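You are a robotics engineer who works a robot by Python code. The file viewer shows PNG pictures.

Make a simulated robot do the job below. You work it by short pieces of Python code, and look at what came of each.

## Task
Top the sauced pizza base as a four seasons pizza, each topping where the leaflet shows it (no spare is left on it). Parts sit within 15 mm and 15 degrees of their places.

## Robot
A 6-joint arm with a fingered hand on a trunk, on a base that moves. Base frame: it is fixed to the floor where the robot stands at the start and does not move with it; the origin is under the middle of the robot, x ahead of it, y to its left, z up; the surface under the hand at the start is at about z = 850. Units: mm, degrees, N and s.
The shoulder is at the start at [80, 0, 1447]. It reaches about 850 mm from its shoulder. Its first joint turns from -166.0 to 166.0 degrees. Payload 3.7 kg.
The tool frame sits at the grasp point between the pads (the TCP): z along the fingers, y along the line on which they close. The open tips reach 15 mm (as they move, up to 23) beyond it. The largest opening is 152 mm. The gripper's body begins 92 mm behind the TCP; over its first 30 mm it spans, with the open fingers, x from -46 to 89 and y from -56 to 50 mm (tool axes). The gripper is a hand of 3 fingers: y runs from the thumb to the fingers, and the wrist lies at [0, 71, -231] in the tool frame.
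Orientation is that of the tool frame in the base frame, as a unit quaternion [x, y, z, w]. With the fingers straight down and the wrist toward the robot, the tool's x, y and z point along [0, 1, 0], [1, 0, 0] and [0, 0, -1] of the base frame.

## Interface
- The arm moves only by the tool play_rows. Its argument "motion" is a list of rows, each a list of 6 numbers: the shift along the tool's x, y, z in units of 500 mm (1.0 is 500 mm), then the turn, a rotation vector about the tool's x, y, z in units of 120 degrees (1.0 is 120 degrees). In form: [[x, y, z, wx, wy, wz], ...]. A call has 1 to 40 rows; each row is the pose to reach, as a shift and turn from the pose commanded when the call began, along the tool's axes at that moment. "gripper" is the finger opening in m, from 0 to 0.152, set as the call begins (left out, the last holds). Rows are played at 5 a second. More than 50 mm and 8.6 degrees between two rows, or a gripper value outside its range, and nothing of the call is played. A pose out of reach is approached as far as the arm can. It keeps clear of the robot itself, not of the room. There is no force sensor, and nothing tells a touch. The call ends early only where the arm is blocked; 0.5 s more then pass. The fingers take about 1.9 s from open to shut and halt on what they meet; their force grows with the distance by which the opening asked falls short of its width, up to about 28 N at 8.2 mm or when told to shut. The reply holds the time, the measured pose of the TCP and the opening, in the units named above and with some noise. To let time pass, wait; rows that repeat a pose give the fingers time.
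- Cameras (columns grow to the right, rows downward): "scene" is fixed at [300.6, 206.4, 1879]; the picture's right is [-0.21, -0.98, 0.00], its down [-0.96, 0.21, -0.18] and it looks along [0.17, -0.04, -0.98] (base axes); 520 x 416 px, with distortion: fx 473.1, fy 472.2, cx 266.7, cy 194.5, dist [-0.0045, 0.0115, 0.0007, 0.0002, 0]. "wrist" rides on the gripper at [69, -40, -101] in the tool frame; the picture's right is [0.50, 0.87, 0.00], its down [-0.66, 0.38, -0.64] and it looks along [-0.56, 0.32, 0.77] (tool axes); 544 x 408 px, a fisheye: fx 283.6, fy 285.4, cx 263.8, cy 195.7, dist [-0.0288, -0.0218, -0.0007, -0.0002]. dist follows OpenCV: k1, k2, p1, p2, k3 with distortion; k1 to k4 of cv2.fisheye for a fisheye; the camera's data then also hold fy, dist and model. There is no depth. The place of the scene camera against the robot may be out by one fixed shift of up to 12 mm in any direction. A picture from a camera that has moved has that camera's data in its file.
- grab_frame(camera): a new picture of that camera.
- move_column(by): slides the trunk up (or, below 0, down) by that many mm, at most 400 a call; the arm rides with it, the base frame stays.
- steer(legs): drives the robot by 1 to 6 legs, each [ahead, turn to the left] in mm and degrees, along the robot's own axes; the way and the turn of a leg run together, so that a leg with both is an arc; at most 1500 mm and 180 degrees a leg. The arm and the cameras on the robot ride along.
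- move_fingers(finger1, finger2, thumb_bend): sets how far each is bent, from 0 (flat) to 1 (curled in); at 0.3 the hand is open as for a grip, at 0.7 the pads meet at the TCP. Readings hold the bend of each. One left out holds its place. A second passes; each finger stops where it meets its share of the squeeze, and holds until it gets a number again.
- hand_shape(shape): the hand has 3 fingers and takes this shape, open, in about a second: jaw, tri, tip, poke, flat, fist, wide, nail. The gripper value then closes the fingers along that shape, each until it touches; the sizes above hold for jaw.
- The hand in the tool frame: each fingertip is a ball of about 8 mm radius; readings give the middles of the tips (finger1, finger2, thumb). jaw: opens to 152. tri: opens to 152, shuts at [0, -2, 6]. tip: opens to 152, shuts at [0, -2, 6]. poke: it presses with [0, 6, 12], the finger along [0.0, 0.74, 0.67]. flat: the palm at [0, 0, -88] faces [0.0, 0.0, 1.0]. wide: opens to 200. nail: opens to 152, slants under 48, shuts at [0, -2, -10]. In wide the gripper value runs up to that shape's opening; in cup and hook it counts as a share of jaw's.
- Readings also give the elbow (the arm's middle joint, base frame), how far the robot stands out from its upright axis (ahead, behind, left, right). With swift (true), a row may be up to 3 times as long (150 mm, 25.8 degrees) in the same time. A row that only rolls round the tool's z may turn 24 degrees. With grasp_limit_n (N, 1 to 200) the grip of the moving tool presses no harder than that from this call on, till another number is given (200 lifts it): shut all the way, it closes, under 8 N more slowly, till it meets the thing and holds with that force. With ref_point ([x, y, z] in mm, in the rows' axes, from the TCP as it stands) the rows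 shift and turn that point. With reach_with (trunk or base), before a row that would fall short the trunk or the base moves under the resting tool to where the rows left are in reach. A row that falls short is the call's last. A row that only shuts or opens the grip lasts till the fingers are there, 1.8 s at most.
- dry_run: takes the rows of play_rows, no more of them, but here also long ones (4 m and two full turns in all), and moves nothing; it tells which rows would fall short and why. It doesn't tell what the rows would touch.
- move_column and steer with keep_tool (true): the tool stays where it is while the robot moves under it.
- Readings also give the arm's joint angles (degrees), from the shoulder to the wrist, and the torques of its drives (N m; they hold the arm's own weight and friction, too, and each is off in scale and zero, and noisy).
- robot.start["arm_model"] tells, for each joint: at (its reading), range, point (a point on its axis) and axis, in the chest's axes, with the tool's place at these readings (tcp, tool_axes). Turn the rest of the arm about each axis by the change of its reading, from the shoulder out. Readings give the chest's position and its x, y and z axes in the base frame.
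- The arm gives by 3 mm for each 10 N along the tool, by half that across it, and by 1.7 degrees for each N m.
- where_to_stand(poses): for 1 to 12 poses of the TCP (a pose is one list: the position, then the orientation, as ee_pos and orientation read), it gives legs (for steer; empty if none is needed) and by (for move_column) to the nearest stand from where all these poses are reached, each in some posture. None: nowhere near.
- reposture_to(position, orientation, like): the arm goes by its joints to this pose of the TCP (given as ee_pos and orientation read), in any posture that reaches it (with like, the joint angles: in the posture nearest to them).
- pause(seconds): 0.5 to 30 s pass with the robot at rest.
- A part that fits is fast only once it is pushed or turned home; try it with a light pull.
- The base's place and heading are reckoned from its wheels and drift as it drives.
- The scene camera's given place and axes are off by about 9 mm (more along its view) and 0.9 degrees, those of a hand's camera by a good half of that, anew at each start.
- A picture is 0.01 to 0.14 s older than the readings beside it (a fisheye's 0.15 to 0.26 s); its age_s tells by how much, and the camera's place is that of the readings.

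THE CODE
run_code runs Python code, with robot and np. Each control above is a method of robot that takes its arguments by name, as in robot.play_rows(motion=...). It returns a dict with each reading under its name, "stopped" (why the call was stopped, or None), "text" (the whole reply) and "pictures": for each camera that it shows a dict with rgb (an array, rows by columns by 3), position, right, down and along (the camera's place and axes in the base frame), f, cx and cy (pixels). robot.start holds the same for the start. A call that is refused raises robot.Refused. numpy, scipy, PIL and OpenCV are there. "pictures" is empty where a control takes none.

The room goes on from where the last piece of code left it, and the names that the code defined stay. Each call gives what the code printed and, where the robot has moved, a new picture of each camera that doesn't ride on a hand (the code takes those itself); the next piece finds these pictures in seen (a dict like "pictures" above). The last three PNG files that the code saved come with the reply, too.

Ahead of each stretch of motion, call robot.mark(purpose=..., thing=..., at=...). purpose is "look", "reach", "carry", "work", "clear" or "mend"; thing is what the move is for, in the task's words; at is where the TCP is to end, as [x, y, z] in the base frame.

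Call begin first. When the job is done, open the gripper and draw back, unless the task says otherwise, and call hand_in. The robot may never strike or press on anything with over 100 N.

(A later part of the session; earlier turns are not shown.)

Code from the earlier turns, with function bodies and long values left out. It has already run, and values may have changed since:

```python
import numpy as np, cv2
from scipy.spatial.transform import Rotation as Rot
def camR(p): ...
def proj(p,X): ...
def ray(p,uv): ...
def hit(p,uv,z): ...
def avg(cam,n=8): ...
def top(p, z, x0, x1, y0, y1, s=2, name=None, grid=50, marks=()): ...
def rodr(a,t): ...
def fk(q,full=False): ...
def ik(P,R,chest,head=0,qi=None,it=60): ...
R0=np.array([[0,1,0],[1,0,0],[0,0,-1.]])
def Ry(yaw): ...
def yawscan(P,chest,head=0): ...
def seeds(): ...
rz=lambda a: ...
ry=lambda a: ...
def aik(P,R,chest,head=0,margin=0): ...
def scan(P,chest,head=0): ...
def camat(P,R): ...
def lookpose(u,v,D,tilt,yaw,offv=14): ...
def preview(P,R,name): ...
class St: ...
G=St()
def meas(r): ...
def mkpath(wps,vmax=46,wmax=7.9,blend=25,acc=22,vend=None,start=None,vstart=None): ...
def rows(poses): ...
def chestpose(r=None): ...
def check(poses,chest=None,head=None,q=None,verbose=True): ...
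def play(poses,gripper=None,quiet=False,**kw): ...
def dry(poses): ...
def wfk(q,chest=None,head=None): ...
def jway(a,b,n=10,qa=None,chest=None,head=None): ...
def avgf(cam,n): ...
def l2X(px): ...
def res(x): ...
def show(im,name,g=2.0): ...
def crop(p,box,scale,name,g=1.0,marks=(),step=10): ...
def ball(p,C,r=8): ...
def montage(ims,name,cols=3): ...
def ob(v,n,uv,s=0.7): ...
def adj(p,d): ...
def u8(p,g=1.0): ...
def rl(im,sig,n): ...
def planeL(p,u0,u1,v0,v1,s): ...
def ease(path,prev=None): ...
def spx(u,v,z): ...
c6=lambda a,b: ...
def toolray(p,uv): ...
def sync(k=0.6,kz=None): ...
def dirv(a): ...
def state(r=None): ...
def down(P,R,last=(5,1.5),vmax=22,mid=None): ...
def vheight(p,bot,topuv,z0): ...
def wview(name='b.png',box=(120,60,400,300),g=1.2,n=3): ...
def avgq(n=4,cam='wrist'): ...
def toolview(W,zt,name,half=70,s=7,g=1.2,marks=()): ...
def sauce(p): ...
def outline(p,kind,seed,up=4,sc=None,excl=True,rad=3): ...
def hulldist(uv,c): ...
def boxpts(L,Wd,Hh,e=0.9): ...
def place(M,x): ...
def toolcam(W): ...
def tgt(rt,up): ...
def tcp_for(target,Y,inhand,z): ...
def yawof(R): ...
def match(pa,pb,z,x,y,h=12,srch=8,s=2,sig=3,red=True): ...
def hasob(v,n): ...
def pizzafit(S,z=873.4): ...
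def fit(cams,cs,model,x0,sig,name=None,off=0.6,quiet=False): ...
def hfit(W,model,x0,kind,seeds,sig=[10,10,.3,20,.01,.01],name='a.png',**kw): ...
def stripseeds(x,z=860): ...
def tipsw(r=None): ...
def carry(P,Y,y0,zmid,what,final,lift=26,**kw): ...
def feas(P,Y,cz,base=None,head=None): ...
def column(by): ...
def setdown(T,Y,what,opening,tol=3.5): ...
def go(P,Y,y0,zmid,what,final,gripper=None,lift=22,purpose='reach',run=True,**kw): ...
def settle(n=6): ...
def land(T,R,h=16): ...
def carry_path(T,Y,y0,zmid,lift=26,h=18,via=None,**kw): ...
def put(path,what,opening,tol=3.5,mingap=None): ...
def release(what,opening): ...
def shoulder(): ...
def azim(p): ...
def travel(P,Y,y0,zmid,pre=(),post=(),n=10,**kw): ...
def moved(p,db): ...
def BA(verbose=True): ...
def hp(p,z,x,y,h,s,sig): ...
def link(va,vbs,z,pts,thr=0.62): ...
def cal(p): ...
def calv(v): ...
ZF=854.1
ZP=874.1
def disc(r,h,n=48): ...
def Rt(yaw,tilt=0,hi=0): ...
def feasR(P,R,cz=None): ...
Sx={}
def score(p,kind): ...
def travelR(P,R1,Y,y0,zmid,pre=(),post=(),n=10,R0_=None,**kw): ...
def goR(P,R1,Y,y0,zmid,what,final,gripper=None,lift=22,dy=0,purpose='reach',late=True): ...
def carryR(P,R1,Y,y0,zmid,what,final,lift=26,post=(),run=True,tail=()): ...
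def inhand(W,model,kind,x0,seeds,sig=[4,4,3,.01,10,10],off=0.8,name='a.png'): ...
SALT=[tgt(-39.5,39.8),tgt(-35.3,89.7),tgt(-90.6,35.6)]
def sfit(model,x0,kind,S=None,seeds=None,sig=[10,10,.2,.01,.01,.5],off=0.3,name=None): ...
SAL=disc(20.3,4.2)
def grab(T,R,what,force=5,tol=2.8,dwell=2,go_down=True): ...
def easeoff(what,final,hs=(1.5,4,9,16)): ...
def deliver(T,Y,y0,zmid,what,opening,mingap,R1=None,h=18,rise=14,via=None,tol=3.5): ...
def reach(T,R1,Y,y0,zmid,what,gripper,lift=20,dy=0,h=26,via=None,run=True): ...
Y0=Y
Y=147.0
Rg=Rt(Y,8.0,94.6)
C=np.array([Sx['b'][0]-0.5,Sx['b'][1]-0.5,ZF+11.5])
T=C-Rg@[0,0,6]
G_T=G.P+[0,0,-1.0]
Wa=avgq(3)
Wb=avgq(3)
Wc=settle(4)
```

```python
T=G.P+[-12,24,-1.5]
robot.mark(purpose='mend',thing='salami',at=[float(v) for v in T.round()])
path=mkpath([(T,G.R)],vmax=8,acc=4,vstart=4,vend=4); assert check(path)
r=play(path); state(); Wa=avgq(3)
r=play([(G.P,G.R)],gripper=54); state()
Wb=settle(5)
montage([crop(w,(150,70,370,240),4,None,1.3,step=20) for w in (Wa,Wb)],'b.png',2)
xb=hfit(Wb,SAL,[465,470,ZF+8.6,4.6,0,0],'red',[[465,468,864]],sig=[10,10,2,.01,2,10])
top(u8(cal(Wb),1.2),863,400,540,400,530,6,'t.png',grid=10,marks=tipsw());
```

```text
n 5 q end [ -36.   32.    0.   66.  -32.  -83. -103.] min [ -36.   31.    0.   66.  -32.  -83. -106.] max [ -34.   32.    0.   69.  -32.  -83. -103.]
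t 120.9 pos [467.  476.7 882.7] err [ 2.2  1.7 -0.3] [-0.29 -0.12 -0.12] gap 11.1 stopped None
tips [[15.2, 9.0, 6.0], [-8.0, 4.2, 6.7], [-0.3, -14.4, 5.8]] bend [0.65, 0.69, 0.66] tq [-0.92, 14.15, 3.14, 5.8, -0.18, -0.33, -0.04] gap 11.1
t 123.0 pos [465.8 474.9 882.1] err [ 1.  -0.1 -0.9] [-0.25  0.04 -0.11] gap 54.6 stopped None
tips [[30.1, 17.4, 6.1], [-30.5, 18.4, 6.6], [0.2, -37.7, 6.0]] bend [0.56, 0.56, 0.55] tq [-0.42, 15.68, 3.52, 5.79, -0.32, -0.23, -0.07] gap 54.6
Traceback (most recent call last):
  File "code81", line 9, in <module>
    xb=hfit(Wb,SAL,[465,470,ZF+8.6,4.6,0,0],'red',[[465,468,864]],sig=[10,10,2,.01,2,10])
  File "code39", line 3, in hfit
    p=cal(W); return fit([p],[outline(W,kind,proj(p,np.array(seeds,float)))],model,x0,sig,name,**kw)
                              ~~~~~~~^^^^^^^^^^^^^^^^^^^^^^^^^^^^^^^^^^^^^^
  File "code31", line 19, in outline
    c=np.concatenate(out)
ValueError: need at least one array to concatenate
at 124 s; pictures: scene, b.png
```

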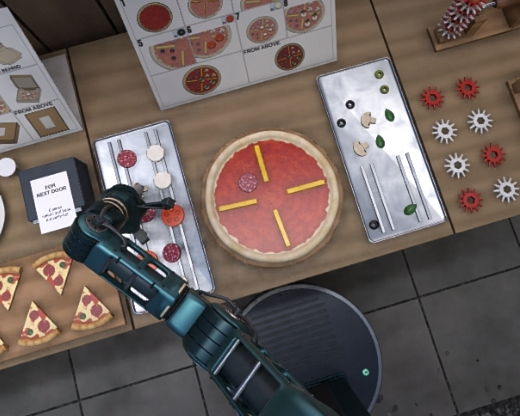

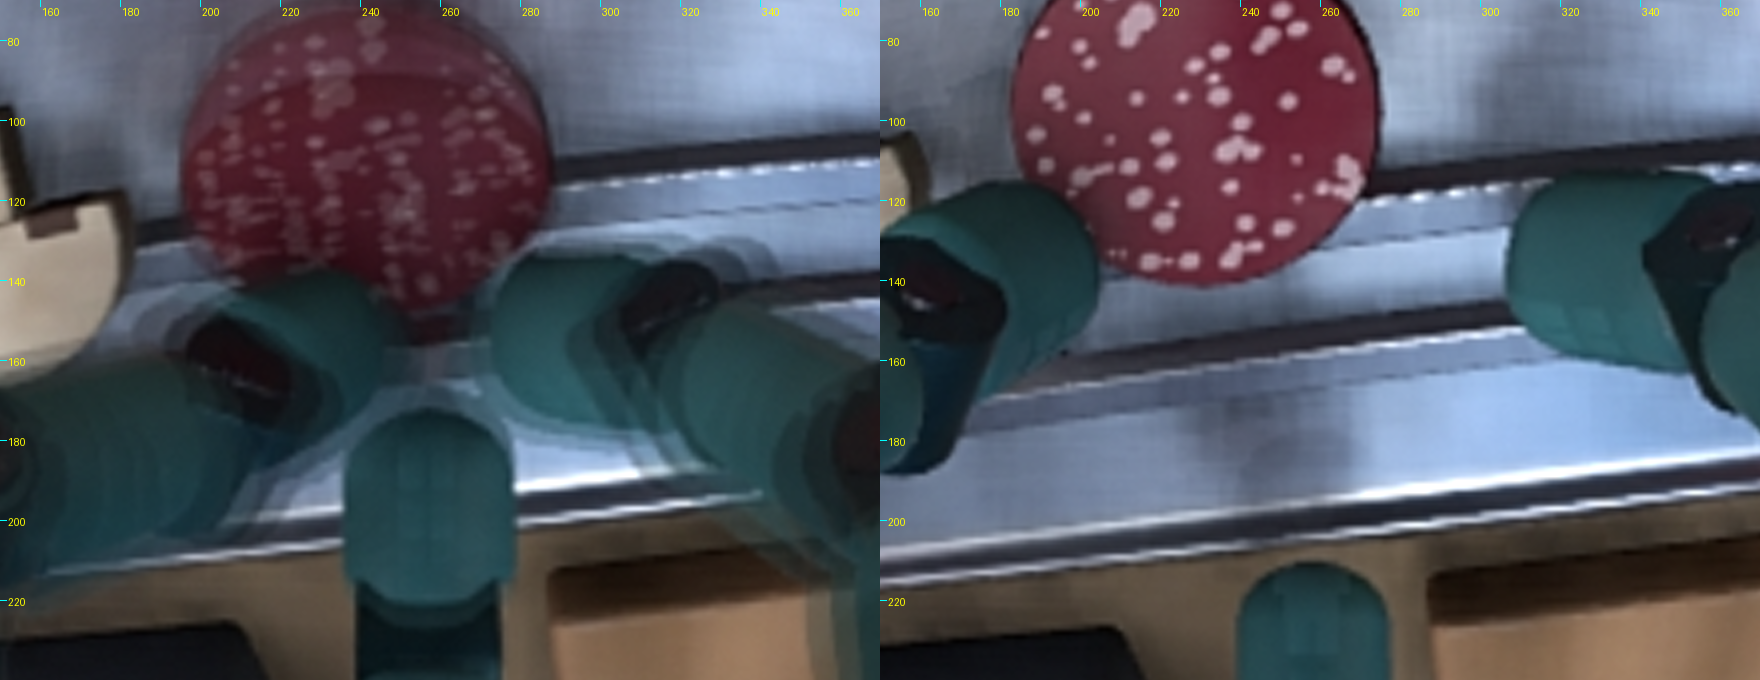

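```python
import inspect
state()
S=avgq(4,'scene'); W=avgq(4,'wrist')
top(u8(cal(S),1.0),ZF+5,270,660,320,520,4,'a.png',20,[])
from PIL import Image
Image.fromarray(np.clip(W['rgb'],0,255).astype(np.uint8)).resize((1088,816),Image.LANCZOS).save('b.png')
```

```text
tips [[30.1, 17.4, 6.1], [-30.5, 18.4, 6.6], [-0.2, -34.9, 7.0]] bend [0.56, 0.56, 0.56] tq [-0.37, 15.89, 2.99, 6.12, -0.3, -0.22, 0.07] gap 52.2
at 124 s; pictures: a.png, b.png
```

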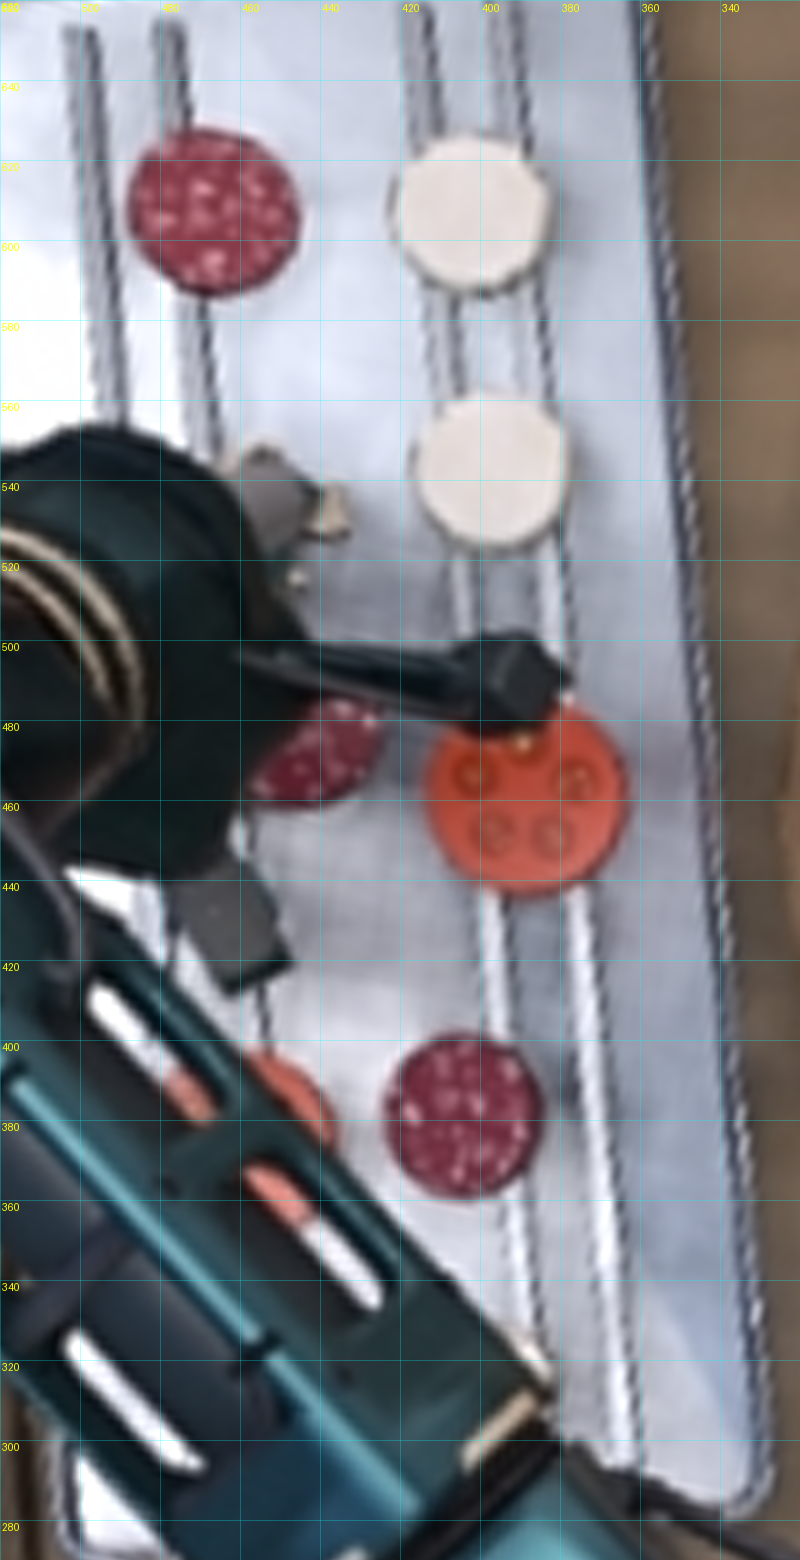

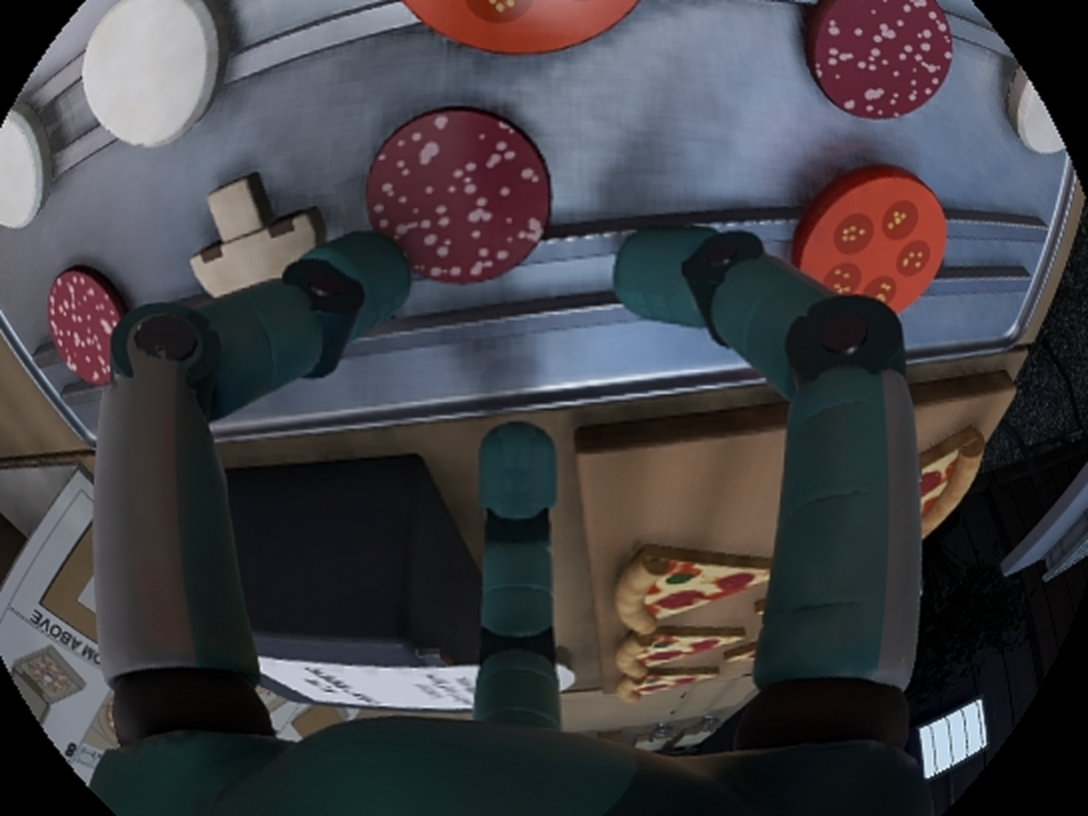

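```python
p=cal(W); print(hit(p,[[228,100]],861) if True else 0)
xb=hfit(W,SAL,[477,448,860.5,4.6,0,13],'red',[[477,446,862]],sig=[10,10,.5,.01,.01,2],name='a.png')
print(tipsw())
```

```text
[[477.31859839 445.21019547 861.        ]]
fit [477.1 444.4 860.7   4.6  -0.   12.6] med res 0.17 n 319
[[434.96224711 460.20917734 874.49607174]
 [467.0405494  511.27162433 880.59681183]
 [495.31546904 457.48482087 872.43294678]]
at 124 s; pictures: a.png
```

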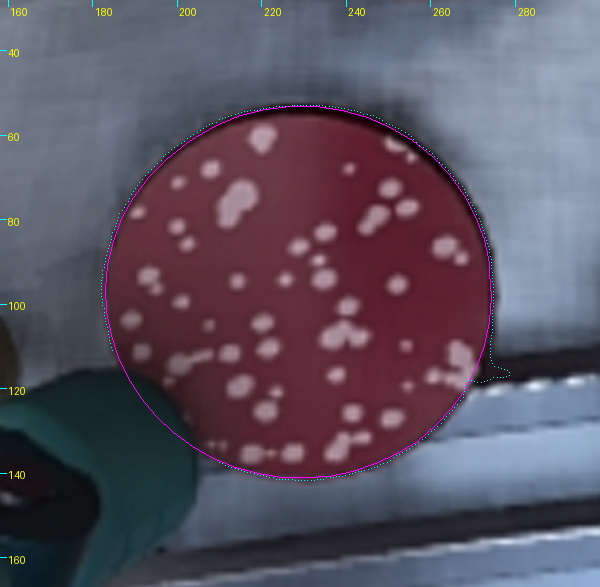

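```python
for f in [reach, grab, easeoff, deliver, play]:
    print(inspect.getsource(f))
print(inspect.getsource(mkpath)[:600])
print('box', hit(p,[[210,228],[120,234],[290,214],[240,310]],850).round())
for Yv in (140,150,155,160):
    print(Yv, feasR(np.array([477,444,853.]),Rt(Yv,7,94.6)), feasR(np.array([477,444,900.]),Rt(Yv,7,94.6)))
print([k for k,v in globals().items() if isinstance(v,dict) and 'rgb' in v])
```

```text
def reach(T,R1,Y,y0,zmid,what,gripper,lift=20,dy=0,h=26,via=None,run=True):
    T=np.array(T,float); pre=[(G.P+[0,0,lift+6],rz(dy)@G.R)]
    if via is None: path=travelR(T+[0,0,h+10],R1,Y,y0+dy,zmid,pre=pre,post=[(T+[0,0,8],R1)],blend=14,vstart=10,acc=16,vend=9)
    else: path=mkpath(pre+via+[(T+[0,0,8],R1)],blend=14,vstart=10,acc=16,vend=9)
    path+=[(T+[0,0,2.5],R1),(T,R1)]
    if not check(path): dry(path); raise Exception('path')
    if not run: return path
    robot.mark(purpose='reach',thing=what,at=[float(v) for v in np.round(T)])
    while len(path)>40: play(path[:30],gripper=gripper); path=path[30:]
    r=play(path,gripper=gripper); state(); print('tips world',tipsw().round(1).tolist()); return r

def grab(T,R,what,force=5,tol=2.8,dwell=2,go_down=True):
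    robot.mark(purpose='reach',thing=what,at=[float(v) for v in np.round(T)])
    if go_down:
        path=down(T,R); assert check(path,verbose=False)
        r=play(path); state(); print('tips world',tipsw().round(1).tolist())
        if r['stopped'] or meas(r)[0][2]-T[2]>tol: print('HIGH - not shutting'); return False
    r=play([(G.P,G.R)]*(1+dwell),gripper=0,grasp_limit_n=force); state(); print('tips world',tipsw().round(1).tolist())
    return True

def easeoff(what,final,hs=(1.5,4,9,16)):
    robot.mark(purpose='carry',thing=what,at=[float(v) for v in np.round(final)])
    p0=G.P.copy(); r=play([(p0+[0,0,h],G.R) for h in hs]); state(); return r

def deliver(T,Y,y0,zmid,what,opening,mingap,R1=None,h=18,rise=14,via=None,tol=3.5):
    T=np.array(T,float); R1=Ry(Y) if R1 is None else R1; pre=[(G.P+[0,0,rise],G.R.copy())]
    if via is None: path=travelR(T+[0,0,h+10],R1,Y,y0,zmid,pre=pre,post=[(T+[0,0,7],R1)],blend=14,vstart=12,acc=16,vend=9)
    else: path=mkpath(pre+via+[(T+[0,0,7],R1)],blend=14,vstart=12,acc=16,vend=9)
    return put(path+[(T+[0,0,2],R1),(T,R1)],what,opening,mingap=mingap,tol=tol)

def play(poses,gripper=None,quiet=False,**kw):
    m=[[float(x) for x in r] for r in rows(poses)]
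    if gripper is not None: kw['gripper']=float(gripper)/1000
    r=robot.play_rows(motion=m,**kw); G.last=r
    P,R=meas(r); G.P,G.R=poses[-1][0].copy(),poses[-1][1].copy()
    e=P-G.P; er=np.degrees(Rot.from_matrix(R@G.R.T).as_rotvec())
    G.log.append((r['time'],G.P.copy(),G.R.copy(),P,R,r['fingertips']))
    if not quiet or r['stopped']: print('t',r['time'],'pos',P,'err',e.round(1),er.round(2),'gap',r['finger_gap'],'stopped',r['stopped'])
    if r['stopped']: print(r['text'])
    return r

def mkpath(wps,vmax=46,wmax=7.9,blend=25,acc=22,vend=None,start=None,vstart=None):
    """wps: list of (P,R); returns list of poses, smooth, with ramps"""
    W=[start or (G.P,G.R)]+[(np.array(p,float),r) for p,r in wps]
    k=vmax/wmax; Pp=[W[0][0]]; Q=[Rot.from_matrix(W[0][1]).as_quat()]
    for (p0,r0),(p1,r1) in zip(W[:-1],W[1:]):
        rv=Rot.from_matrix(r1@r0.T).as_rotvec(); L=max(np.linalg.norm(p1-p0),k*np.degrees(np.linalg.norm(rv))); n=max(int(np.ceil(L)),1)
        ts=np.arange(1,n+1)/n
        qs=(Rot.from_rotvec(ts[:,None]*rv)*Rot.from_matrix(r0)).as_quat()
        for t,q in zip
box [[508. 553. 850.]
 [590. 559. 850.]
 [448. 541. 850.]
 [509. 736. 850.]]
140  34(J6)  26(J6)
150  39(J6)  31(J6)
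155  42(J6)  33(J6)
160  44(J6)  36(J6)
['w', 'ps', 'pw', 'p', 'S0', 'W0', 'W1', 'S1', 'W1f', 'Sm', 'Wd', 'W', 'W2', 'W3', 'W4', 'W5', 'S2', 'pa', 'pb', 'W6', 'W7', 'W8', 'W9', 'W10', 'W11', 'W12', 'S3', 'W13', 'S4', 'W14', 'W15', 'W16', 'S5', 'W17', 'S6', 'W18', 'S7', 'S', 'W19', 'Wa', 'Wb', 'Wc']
at 124 s; pictures: none, as the robot has not moved
```

```python
Y=151; Rg=Rt(Y,7,94.6); cb=xb[:2].copy()
robot.mark(purpose='mend',thing='salami slice',at=[477.,445.,852.])
path=mkpath([(G.P+[0,0,12],G.R),(np.r_[cb+[0,1],899],Rg)],blend=8,vstart=10,acc=12,vend=8); assert check(path)
play(path)
G.last=robot.hand_shape(shape='nail'); state()
P0=G.P.copy()
path=[(P0+[0,0,-dz],Rg) for dz in (1,2,4,7,11,16,22,27,30)]
play(path,gripper=47); state(); print(tipsw().round(1))
W=settle(6); state()
xb=hfit(W,SAL,[477,444.4,860,4.6,0,11],'red',[[477,444,862]],sig=[10,10,.4,.01,.01,1.5],name='a.png')
Image.fromarray(np.clip(W['rgb'],0,255).astype(np.uint8)).resize((1088,816),Image.LANCZOS).save('b.png')
```

```text
n 4 q end [ -33.   30.    0.   74.  -31.  -84. -113.] min [ -36.   30.    0.   68.  -32.  -85. -113.] max [ -33.   32.    0.   74.  -31.  -84. -104.]
t 124.9 pos [478.1 445.3 896.7] err [ 1.  -0.1 -2.3] [ 0.17  0.2  -0.2 ] gap 52.2 stopped None
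tips [[72.9, 41.9, 6.7], [-71.8, 41.5, 6.2], [0.2, -83.6, 5.6]] bend [0.31, 0.31, 0.32] tq [-0.28, 15.8, 2.71, 5.94, -0.37, -0.17, 0.06] gap 142.1
t 128.1 pos [479.2 444.9 865.8] err [ 2.1 -0.5 -3.2] [ 0.17  0.2  -0.2 ] gap 48.0 stopped None
tips [[26.6, 14.9, -10.7], [-25.1, 14.5, -10.6], [-0.6, -34.1, -4.2]] bend [0.64, 0.64, 0.5] tq [-0.43, 14.87, 2.99, 6.45, -0.35, -0.19, 0.05] gap 48.0
[[453.3 427.7 874.8]
 [479.  472.3 879.9]
 [509.3 428.4 867.6]]
tips [[28.2, 16.1, -9.9], [-27.0, 16.6, -9.6], [0.4, -32.4, -10.3]] bend [0.62, 0.62, 0.48] tq [-0.28, 15.19, 2.96, 6.48, -0.42, -0.15, 0.03] gap 48.1
fit [476.4 446.  860.3   4.6   0.   13.8] med res 1.05 n 244
at 129 s; pictures: scene, a.png, b.png
```

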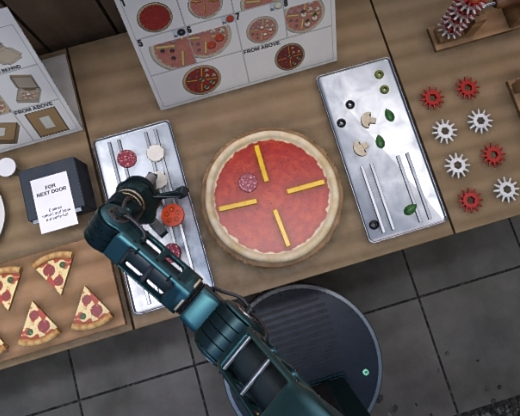

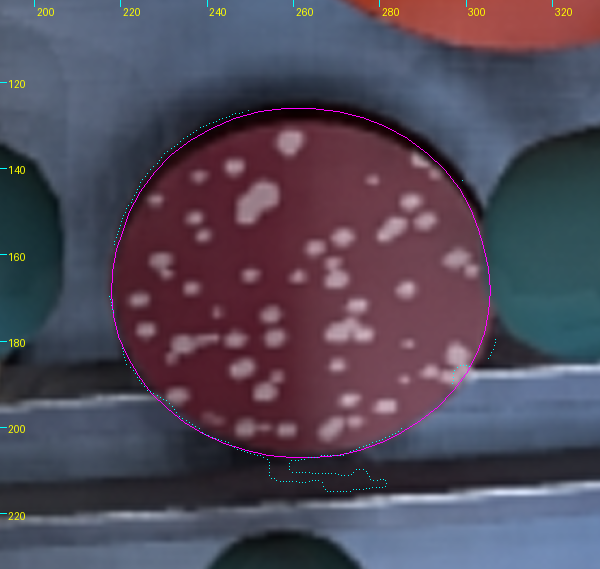

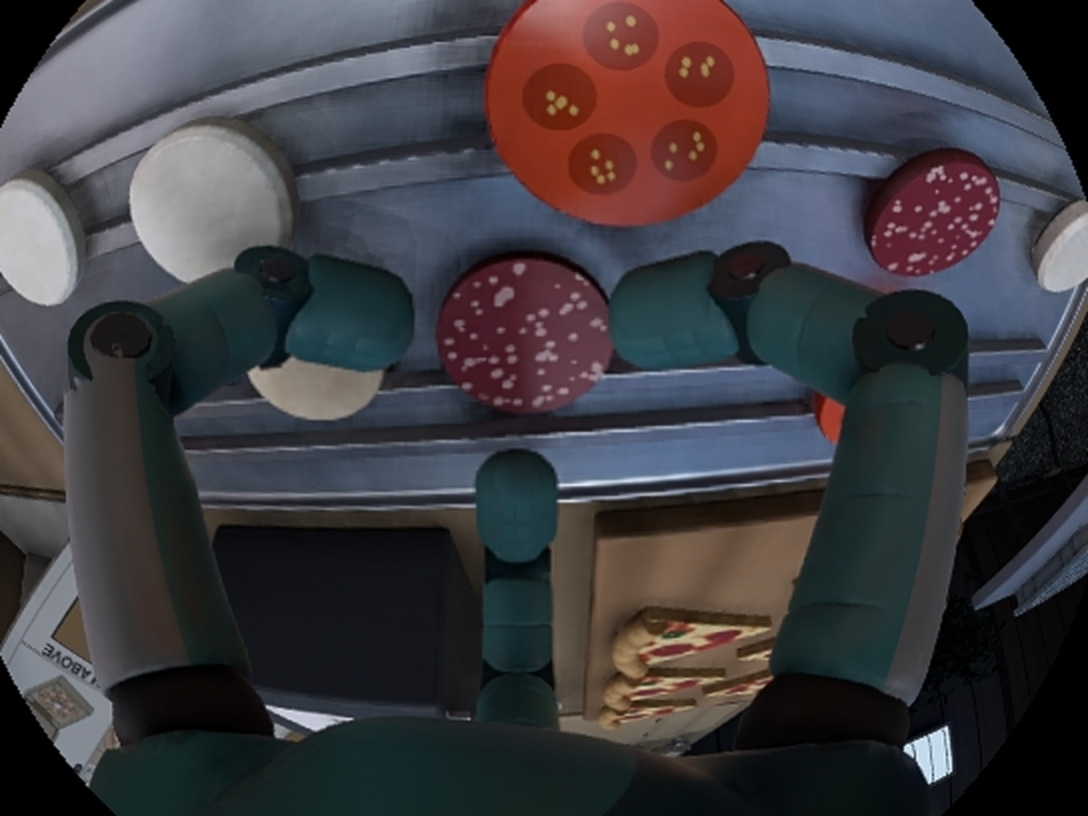

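```python
def mavg(n=10):
    rs=[robot.grab_frame(camera='wrist') for _ in range(n)]
    try:
        Ps=np.array([meas(r)[0] for r in rs]); Rs=Rot.from_matrix([meas(r)[1] for r in rs]).mean().as_matrix()
        T=np.mean([r['fingertips'] for r in rs],0)
        return Ps.mean(0),Rs,T,Ps.std(0)
    except Exception as e:
        print('no readings',e,list(rs[0].keys()))
print(mavg(8)); print(G.P, meas(G.last)[0])
for l in G.log[-8:]: print(l[0],(l[3]-l[1]).round(1))
```

```text
no readings 'ee_pos' ['stopped', 'text', 'taken', 'pictures']
None
[477.09441029 445.35380438 869.        ] [479.2 445.1 866. ]
113.7 [-1.4 -0.1 -0.5]
116.4 [0.9 2.2 0.6]
117.7 [2.2 2.2 2.7]
119.0 [ 0.4  0.  -1.8]
120.9 [ 2.2  1.7 -0.3]
123.0 [ 1.  -0.1 -0.9]
124.9 [ 1.  -0.1 -2.3]
128.1 [ 2.1 -0.5 -3.2]
at 129 s; pictures: none, as the robot has not moved
```

```python
pc=cal(W); c=outline(W,'red',proj(pc,np.array([[477,444,862.]])))
c=c[(c[:,1]<205.5)&(c[:,0]<303)]
xb=fit([pc],[c],SAL,[477,444.4,860,4.6,0,11],[10,10,.4,.01,.01,1.5],'a.png')
P,R=meas(G.last); print('TCP meas',P,' slice-TCP',(xb[:3]-P).round(1)); print(tipsw().round(1), tipsw().mean(0).round(1))
print('cam',W['position'], (R.T@(np.array(W['position'])-P)).round(1))
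```

```text
fit [476.5 445.9 860.    4.6  -0.   11.8] med res 0.22 n 131
TCP meas [479.2 445.1 866. ]  slice-TCP [-2.7  0.8 -6. ]
[[451.5 427.2 874.1]
 [478.  475.3 879.5]
 [507.4 427.8 873.8]] [479.  443.5 875.8]
cam [481.1 354.9 957.4] [  67.9  -38.7 -101.9]
at 129 s; pictures: a.png
```

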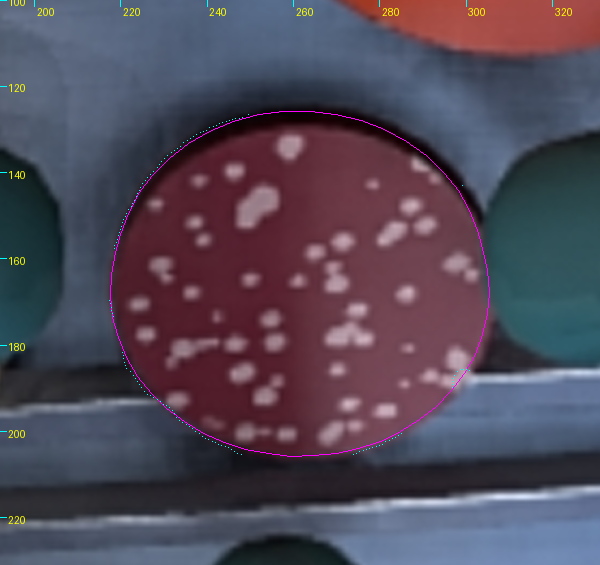

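```python
G.P=G.P+np.array([1.8,-0.3,-2.8])
T=G.P+[-2.3,1.5,-12.2]
robot.mark(purpose='reach',thing='salami slice',at=[float(v) for v in np.round(T)])
r=play([(T+[0,0,6.5],Rg),(T+[0,0,2],Rg),(T,Rg)]); state(); print(tipsw().round(1))
ok=grab(T,Rg,'salami slice',force=5,dwell=2,go_down=False)
W=avgq(4); Image.fromarray(np.clip(W['rgb'],0,255).astype(np.uint8)).resize((1088,816),Image.LANCZOS).save('a.png')
if G.last['finger_gap']>25:
    easeoff('salami slice',[543,211,875],hs=(2,6,12,19))
    W=avgq(4); Image.fromarray(np.clip(W['rgb'],0,255).astype(np.uint8)).resize((1088,816),Image.LANCZOS).save('b.png')
```

```text
t 129.6 pos [476.1 449.1 857.3] err [-0.5  2.5  3.3] [-0.29 -0.61 -0.09] gap 47.9 stopped None
tips [[28.2, 16.1, -9.9], [-27.0, 16.6, -9.6], [0.2, -30.3, -10.2]] bend [0.62, 0.62, 0.49] tq [1.2, 12.37, 3.06, 5.24, -0.67, -0.51, -0.07] gap 47.9
[[448.3 431.2 865.1]
 [474.7 479.4 870.5]
 [502.5 433.1 865.7]]
t 130.9 pos [477.6 448.  856.7] err [1.  1.4 2.7] [-0.21 -0.3  -0.07] gap 36.6 stopped None
tips [[25.1, 13.7, -10.7], [-19.7, 12.5, -9.3], [-0.3, -27.0, -10.4]] bend [0.64, 0.68, 0.51] tq [-0.05, 13.42, 2.92, 4.67, -0.19, -0.56, -0.01] gap 36.6
tips world [[453.5, 431.6, 865.6], [476.3, 470.0, 868.7], [501.4, 434.0, 865.4]]
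t 132.3 pos [476.9 447.2 875. ] err [0.3 0.6 2. ] [-0.23 -0.04 -0.12] gap 35.5 stopped None
tips [[24.5, 14.0, -8.4], [-19.2, 11.1, -9.9], [-0.3, -27.0, -10.4]] bend [0.64, 0.68, 0.51] tq [-0.12, 15.44, 2.89, 5.93, -0.33, -0.12, 0.02] gap 35.5
at 132 s; pictures: scene, a.png, b.png
```

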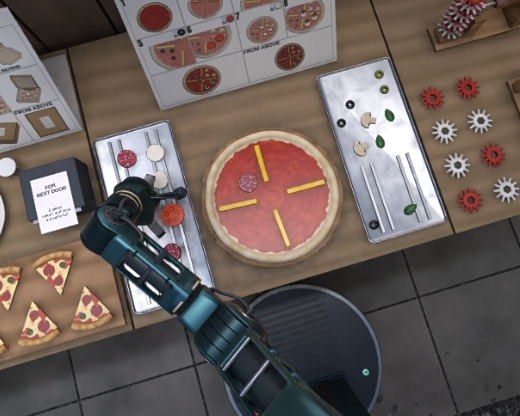

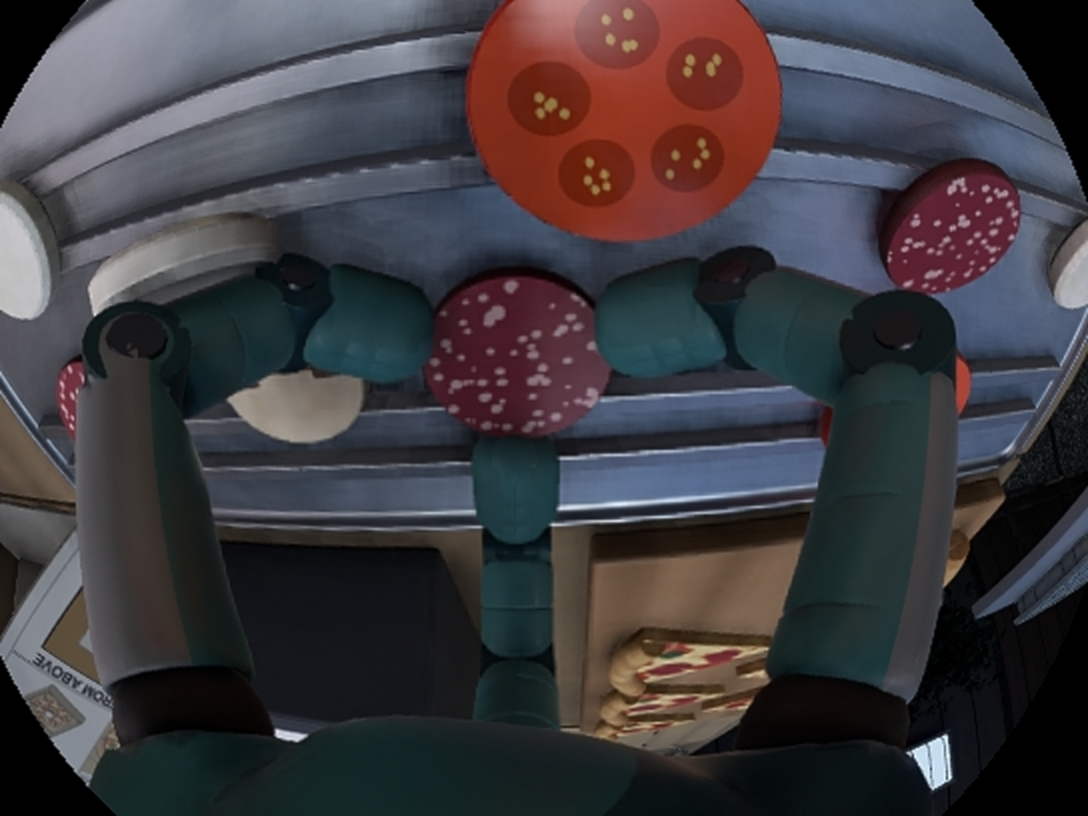

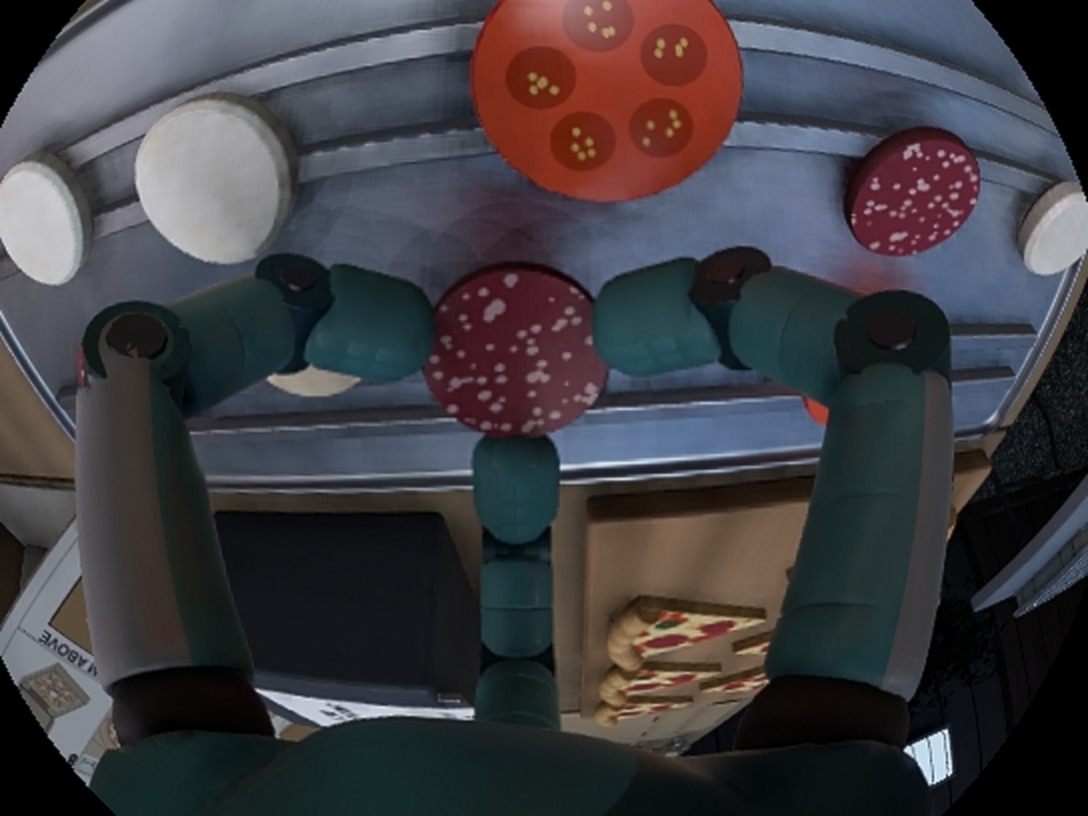

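```python
tc=toolcam(W); print(R0)
xi=inhand(W,SAL,'red',[0,0,6,0,0,0],[[0,0,7]],sig=[4,4,4,.01,10,10])
# knuckle centres
def plane_hit(p,uv,n,d):
    o=np.array(p['position'],float); r=ray(p,np.array([uv],float)); r=np.array(r).reshape(-1,3)[0]
    t=(d-n@o)/(n@r); return o+t*r
print(tc['position'])
for nm,uv in (('thumb distal joint',(146,139)),('thumb mid joint',(68,168))):
    for d in (8,10,12): print(nm,d,plane_hit(tc,uv,np.array([0,1.,0]),d).round(1))
print([ (R0@np.array(t)).round(1) for t in G.last['fingertips']])
```

```text
[[ 0.  1.  0.]
 [ 1.  0.  0.]
 [ 0.  0. -1.]]
fit [-18.5  50.3  53.2   0.   63.  -18.8] med res 18.01 n 537
[-35.09058559  68.29340559 103.50551219]
thumb distal joint 8 [-49.9   8.   17.3]
thumb distal joint 10 [-49.4  10.   20.2]
thumb distal joint 12 [-48.9  12.   23. ]
thumb mid joint 8 [-66.7   8.   46.6]
thumb mid joint 10 [-65.6  10.   48.4]
thumb mid joint 12 [-64.6  12.   50.3]
[array([14. , 24.5,  8.4]), array([ 11.1, -19.2,   9.9]), array([-27. ,  -0.3,  10.4])]
at 132 s; pictures: a.png
```

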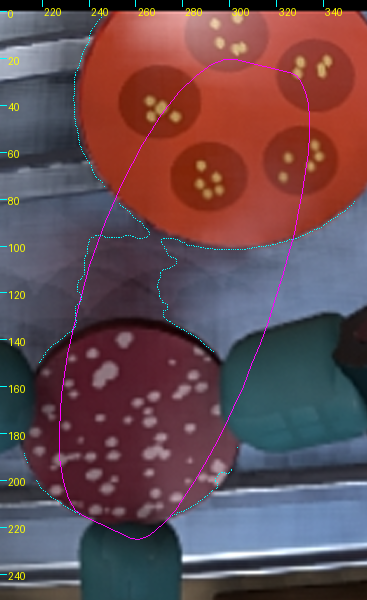

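```python
def inhand2(W,model,x0,seeds,sc,sig=[4,4,4,.01,10,10],off=0.3,name='a.png',kind='red',box=None):
    tc=toolcam(W); c=outline(W,kind,proj(tc,np.array(seeds,float)),sc=sc)
    if box is not None: c=c[(c[:,0]>box[0])&(c[:,1]>box[1])&(c[:,0]<box[2])&(c[:,1]<box[3])]
    return fit([tc],[c],model,x0,sig,name,off=off)
xi=inhand2(W,SAL,[0,0,6,0,0,0],[[0,0,7]],score(W,'red')-0.06)
n=Rot.from_euler('ZYX',xi[3:6],degrees=True).as_matrix()[:,2]; print('normal in hand',n.round(3),'world',(G.R@R0.T@n).round(3))
# crust profile
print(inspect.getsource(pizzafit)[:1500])
```

```text
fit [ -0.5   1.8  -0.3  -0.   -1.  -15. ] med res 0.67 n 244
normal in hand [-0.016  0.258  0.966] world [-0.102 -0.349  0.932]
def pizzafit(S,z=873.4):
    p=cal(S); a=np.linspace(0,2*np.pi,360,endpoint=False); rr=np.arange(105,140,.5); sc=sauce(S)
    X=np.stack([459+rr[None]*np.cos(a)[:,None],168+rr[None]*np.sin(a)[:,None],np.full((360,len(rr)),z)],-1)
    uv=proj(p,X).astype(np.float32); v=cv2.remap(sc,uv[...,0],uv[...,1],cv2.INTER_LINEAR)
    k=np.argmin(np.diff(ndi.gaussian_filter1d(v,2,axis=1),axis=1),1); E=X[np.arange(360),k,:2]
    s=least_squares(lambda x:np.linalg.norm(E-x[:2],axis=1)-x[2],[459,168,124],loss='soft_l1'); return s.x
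at 132 s; pictures: a.png
```

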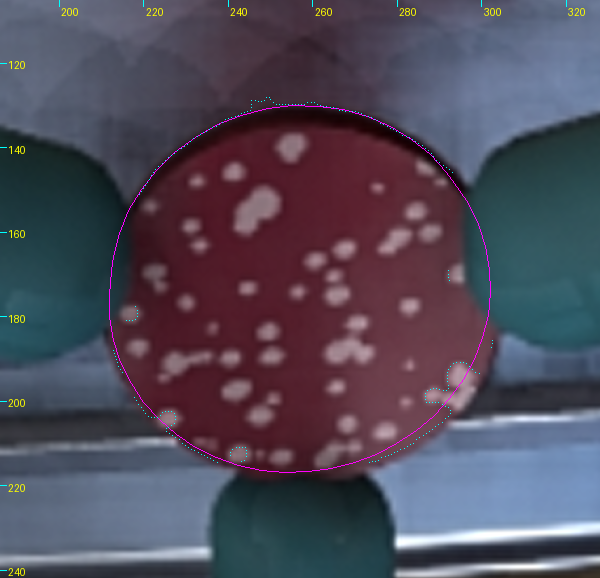

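```python
sc=score(W,'red'); sc[:165]-=0.05; sc[:126]=-1
xi=inhand2(W,SAL,[0,0,6,0,0,0],[[0,0,7]],sc,off=0.7)
n=Rot.from_euler('ZYX',xi[3:6],degrees=True).as_matrix()[:,2]; print('normal in hand',n.round(3),'world',(G.R@R0.T@n).round(3))
for Yv in (140,146,152,158): print(Yv,feasR(np.array([543,211,877.]),Ry(Yv)),feasR(np.array([543,211,915.]),Ry(Yv)))
```

```text
fit [ -0.9   2.8   2.   -0.   -4.3 -12.8] med res 0.48 n 185
normal in hand [-0.073  0.221  0.973] world [-0.034 -0.345  0.938]
140  39(J6)  33(J6)
146  38(J7)  35(J7)
152  32(J7)  29(J7)
158  25(J7)  22(J7)
at 132 s; pictures: a.png
```

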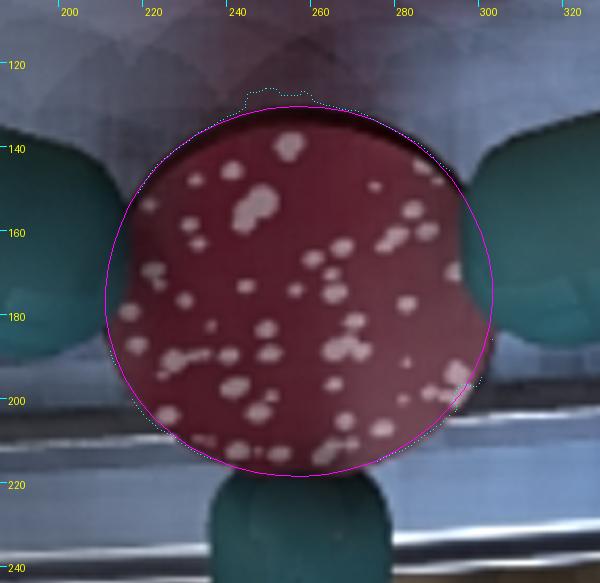

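```python
sync(0.6,0.8)
Y2=148; T=tcp_for(np.array(tgt(*SALT[1]))[:2],Y2,(-0.5,1.8),ZP+3.5); print(T)
ok=deliver(T,Y2,151,912,'salami slice',47,25,rise=12)
W=avgq(4); Image.fromarray(np.clip(W['rgb'],0,255).astype(np.uint8)).resize((1088,816),Image.LANCZOS).save('a.png')
S=avgq(8,'scene'); top(u8(cal(S),1.0),ZF+7,270,660,320,520,4,'b.png',20,[])
```

```text
[ 715.58739885 -352.78329681  877.6       ]
row 13 no ik [640. -99. 914.]
row 14 no ik [ 653. -142.  914.]
row 15 no ik [ 666. -186.  913.]
row 16 no ik [ 679. -229.  913.]
row 17 no ik [ 692. -272.  911.]
row 18 no ik [ 703. -312.  909.]
row 19 no ik [ 712. -342.  906.]
row 20 no ik [ 716. -353.  893.]
row 21 no ik [ 716. -353.  885.]
row 22 no ik [ 716. -353.  880.]
row 23 no ik [ 716. -353.  878.]
n 24 q end [  25.   53.    0.   31.  -15.  -48. -152.] min [ -33.   25.    0.   31.  -31.  -83. -152.] max [  25.   53.    0.   83.  -15.  -48. -111.]
would fall short: row 14, 15, 16, 17, 18, 19, 20, 21, 22, 23, 24 (row 14: the arm is stretched; short by 31.0 mm and 0.0 degrees; no clear posture reaches the last pose from here; it does with the base 450.0 mm ahead and 0.0 to the left and the trunk moved by -150.0; with reach_with the robot looks for a place from which the rows are in reach)
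fingertips at the last pose, as now bent (base frame): [[691.0, -366.0, 886.0], [716.0, -330.0, 887.0], [738.0, -367.0, 887.0]]
Traceback (most recent call last):
  File "code94", line 3, in <module>
    ok=deliver(T,Y2,151,912,'salami slice',47,25,rise=12)
  File "code76", line 6, in deliver
    return put(path+[(T+[0,0,2],R1),(T,R1)],what,opening,mingap=mingap,tol=tol)
  File "code48", line 13, in put
    if not check(path): dry(path); raise Exception('path')
                                   ^^^^^^^^^^^^^^^^^^^^^^^
Exception: path
at 132 s; pictures: scene
```

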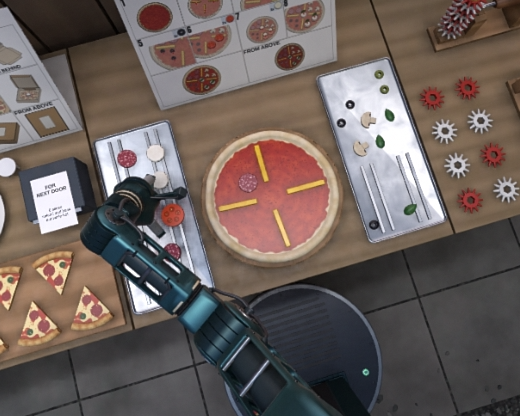

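```python
print(SALT)
T=tcp_for(np.array(SALT[1])[:2],Y2,(-0.5,1.8),ZP+3.5); print(T)
assert np.linalg.norm(T[:2]-[543.4,211.4])<5
ok=deliver(T,Y2,151,912,'salami slice',47,25,rise=12)
W=avgq(4); Image.fromarray(np.clip(W['rgb'],0,255).astype(np.uint8)).resize((1088,816),Image.LANCZOS).save('a.png')
S=avgq(8,'scene'); top(u8(cal(S),1.0),ZF+7,270,660,320,520,4,'b.png',20,[])
```

```text
[array([493.35401298, 211.18559037]), array([543.43018253, 211.3506442 ]), array([484.71633679, 261.72508532])]
[543.96001316 213.14209041 877.6       ]
n 11 q end [  -6.   24.    0.   77.  -27.  -72. -135.] min [ -33.   24.    0.   72.  -31.  -84. -137.] max [  -6.   29.    0.   85.  -27.  -72. -111.]
t 135.0 pos [541.9 214.1 878.4] err [-2.1  1.   0.8] [0.26 0.01 0.31] gap 36.3 stopped None
tips [[25.1, 14.1, -9.4], [-20.1, 11.6, -10.4], [-0.3, -27.0, -10.4]] bend [0.64, 0.68, 0.52] tq [-0.49, 14.17, 3.01, 6.19, -0.3, 0.02, 0.02] gap 36.3
t 136.0 pos [541.9 214.2 878.6] err [-2.1  1.1  1. ] [0.26 0.01 0.31] gap 47.9 stopped None
tips [[29.1, 15.8, -9.0], [-27.3, 15.2, -10.5], [1.1, -32.7, -10.6]]
at 136 s; pictures: scene, a.png, b.png
```

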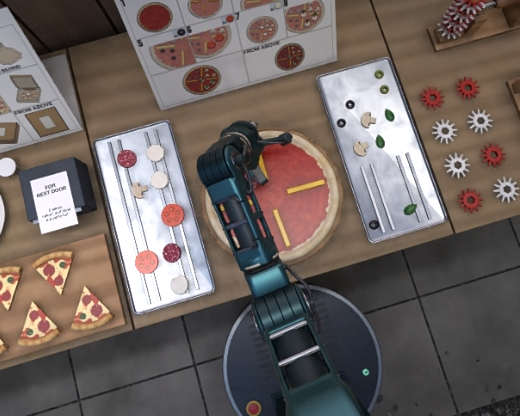

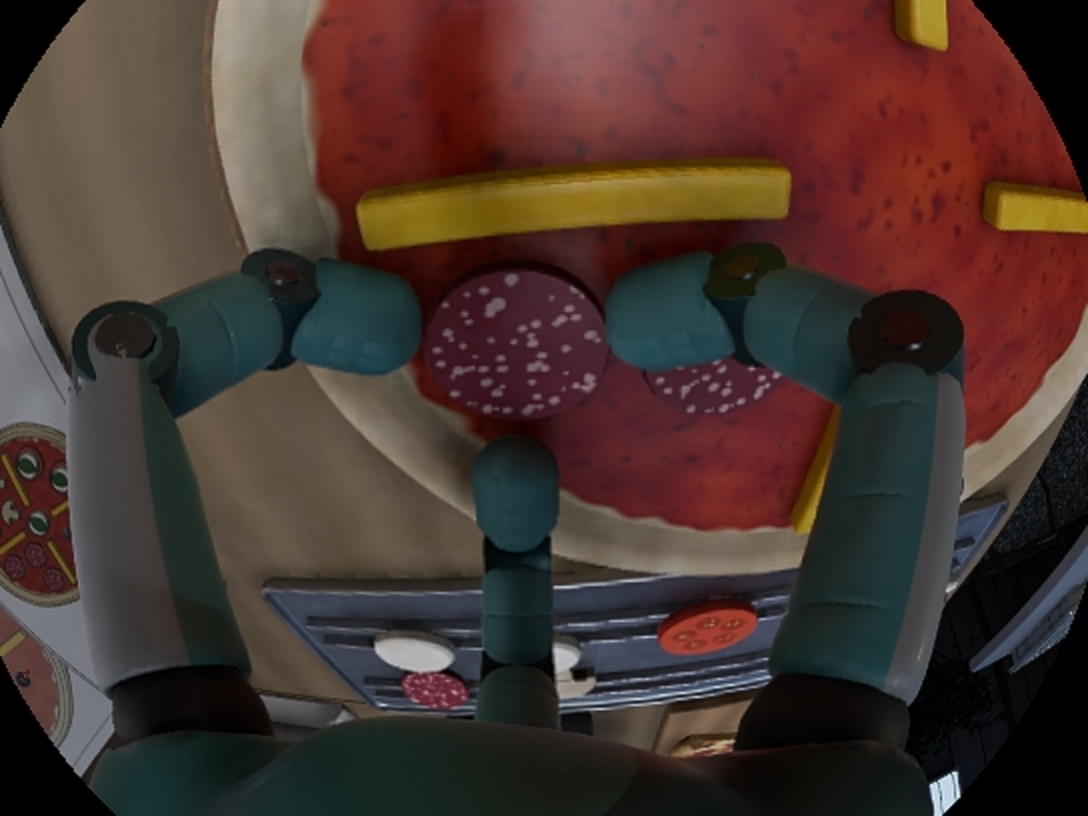

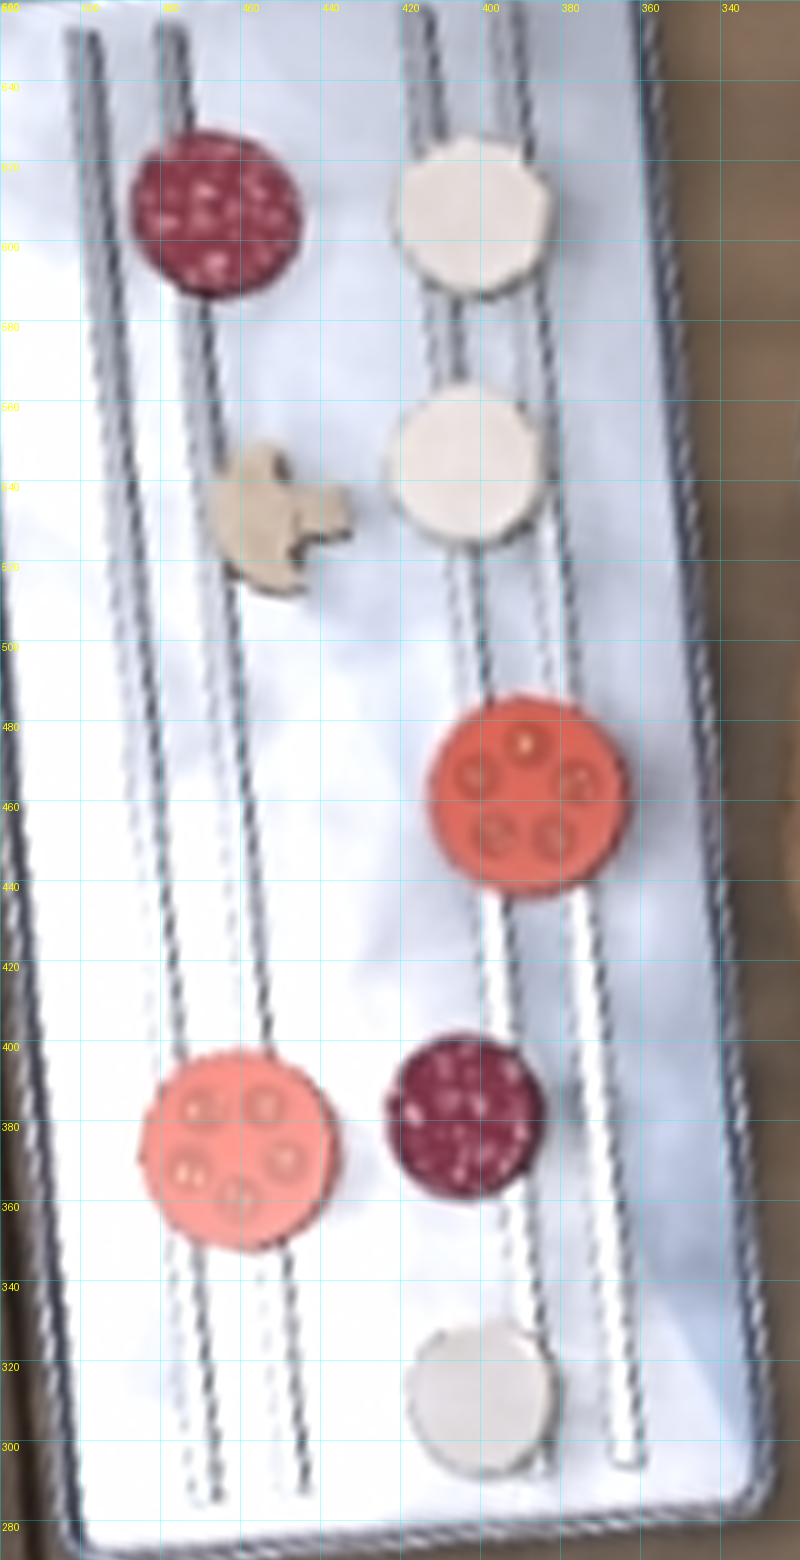

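```python
xc=sfit(SAL,Sx['c'],'red',S=S)
sync(0.6,0.6)
Y=203; Rg=Rt(Y,8,263); T=np.r_[xc[:2]+1.0*dirv(263)[:2],855.6]
print(T,feasR(T,Rg))
r=reach(T,Rg,Y,Y2,908,'salami slice',None,lift=16,h=20)
W=avgq(4); Image.fromarray(np.clip(W['rgb'],0,255).astype(np.uint8)).resize((1088,816),Image.LANCZOS).save('a.png')
```

```text
fit [380.6 403.8 861.1   4.6   0.  -12.7] med res 0.36 n 71
[380.51318497 402.82380489 855.6       ]   9(J7)
n 13 q end [ -37.   10.    0.   95.  -17.  -72. -163.] min [ -37.   10.    0.   80.  -27.  -80. -164.] max [  -6.   24.    0.  101.  -17.  -72. -137.]
t 138.8 pos [380.9 403.4 854.7] err [ 0.4  0.6 -0.9] [-0.43 -0.12 -0.18] gap 48.1 stopped None
tips [[28.2, 15.9, -9.9], [-26.8, 15.3, -9.7], [1.1, -32.7, -10.6]] bend [0.62, 0.62, 0.49] tq [-0.33, 10.85, 2.75, 5.82, -0.18, 0.13, 0.0] gap 48.1
tips world [[377.4, 373.0, 869.2], [356.5, 423.4, 861.9], [411.6, 416.4, 863.0]]
at 139 s; pictures: scene, a.png
```

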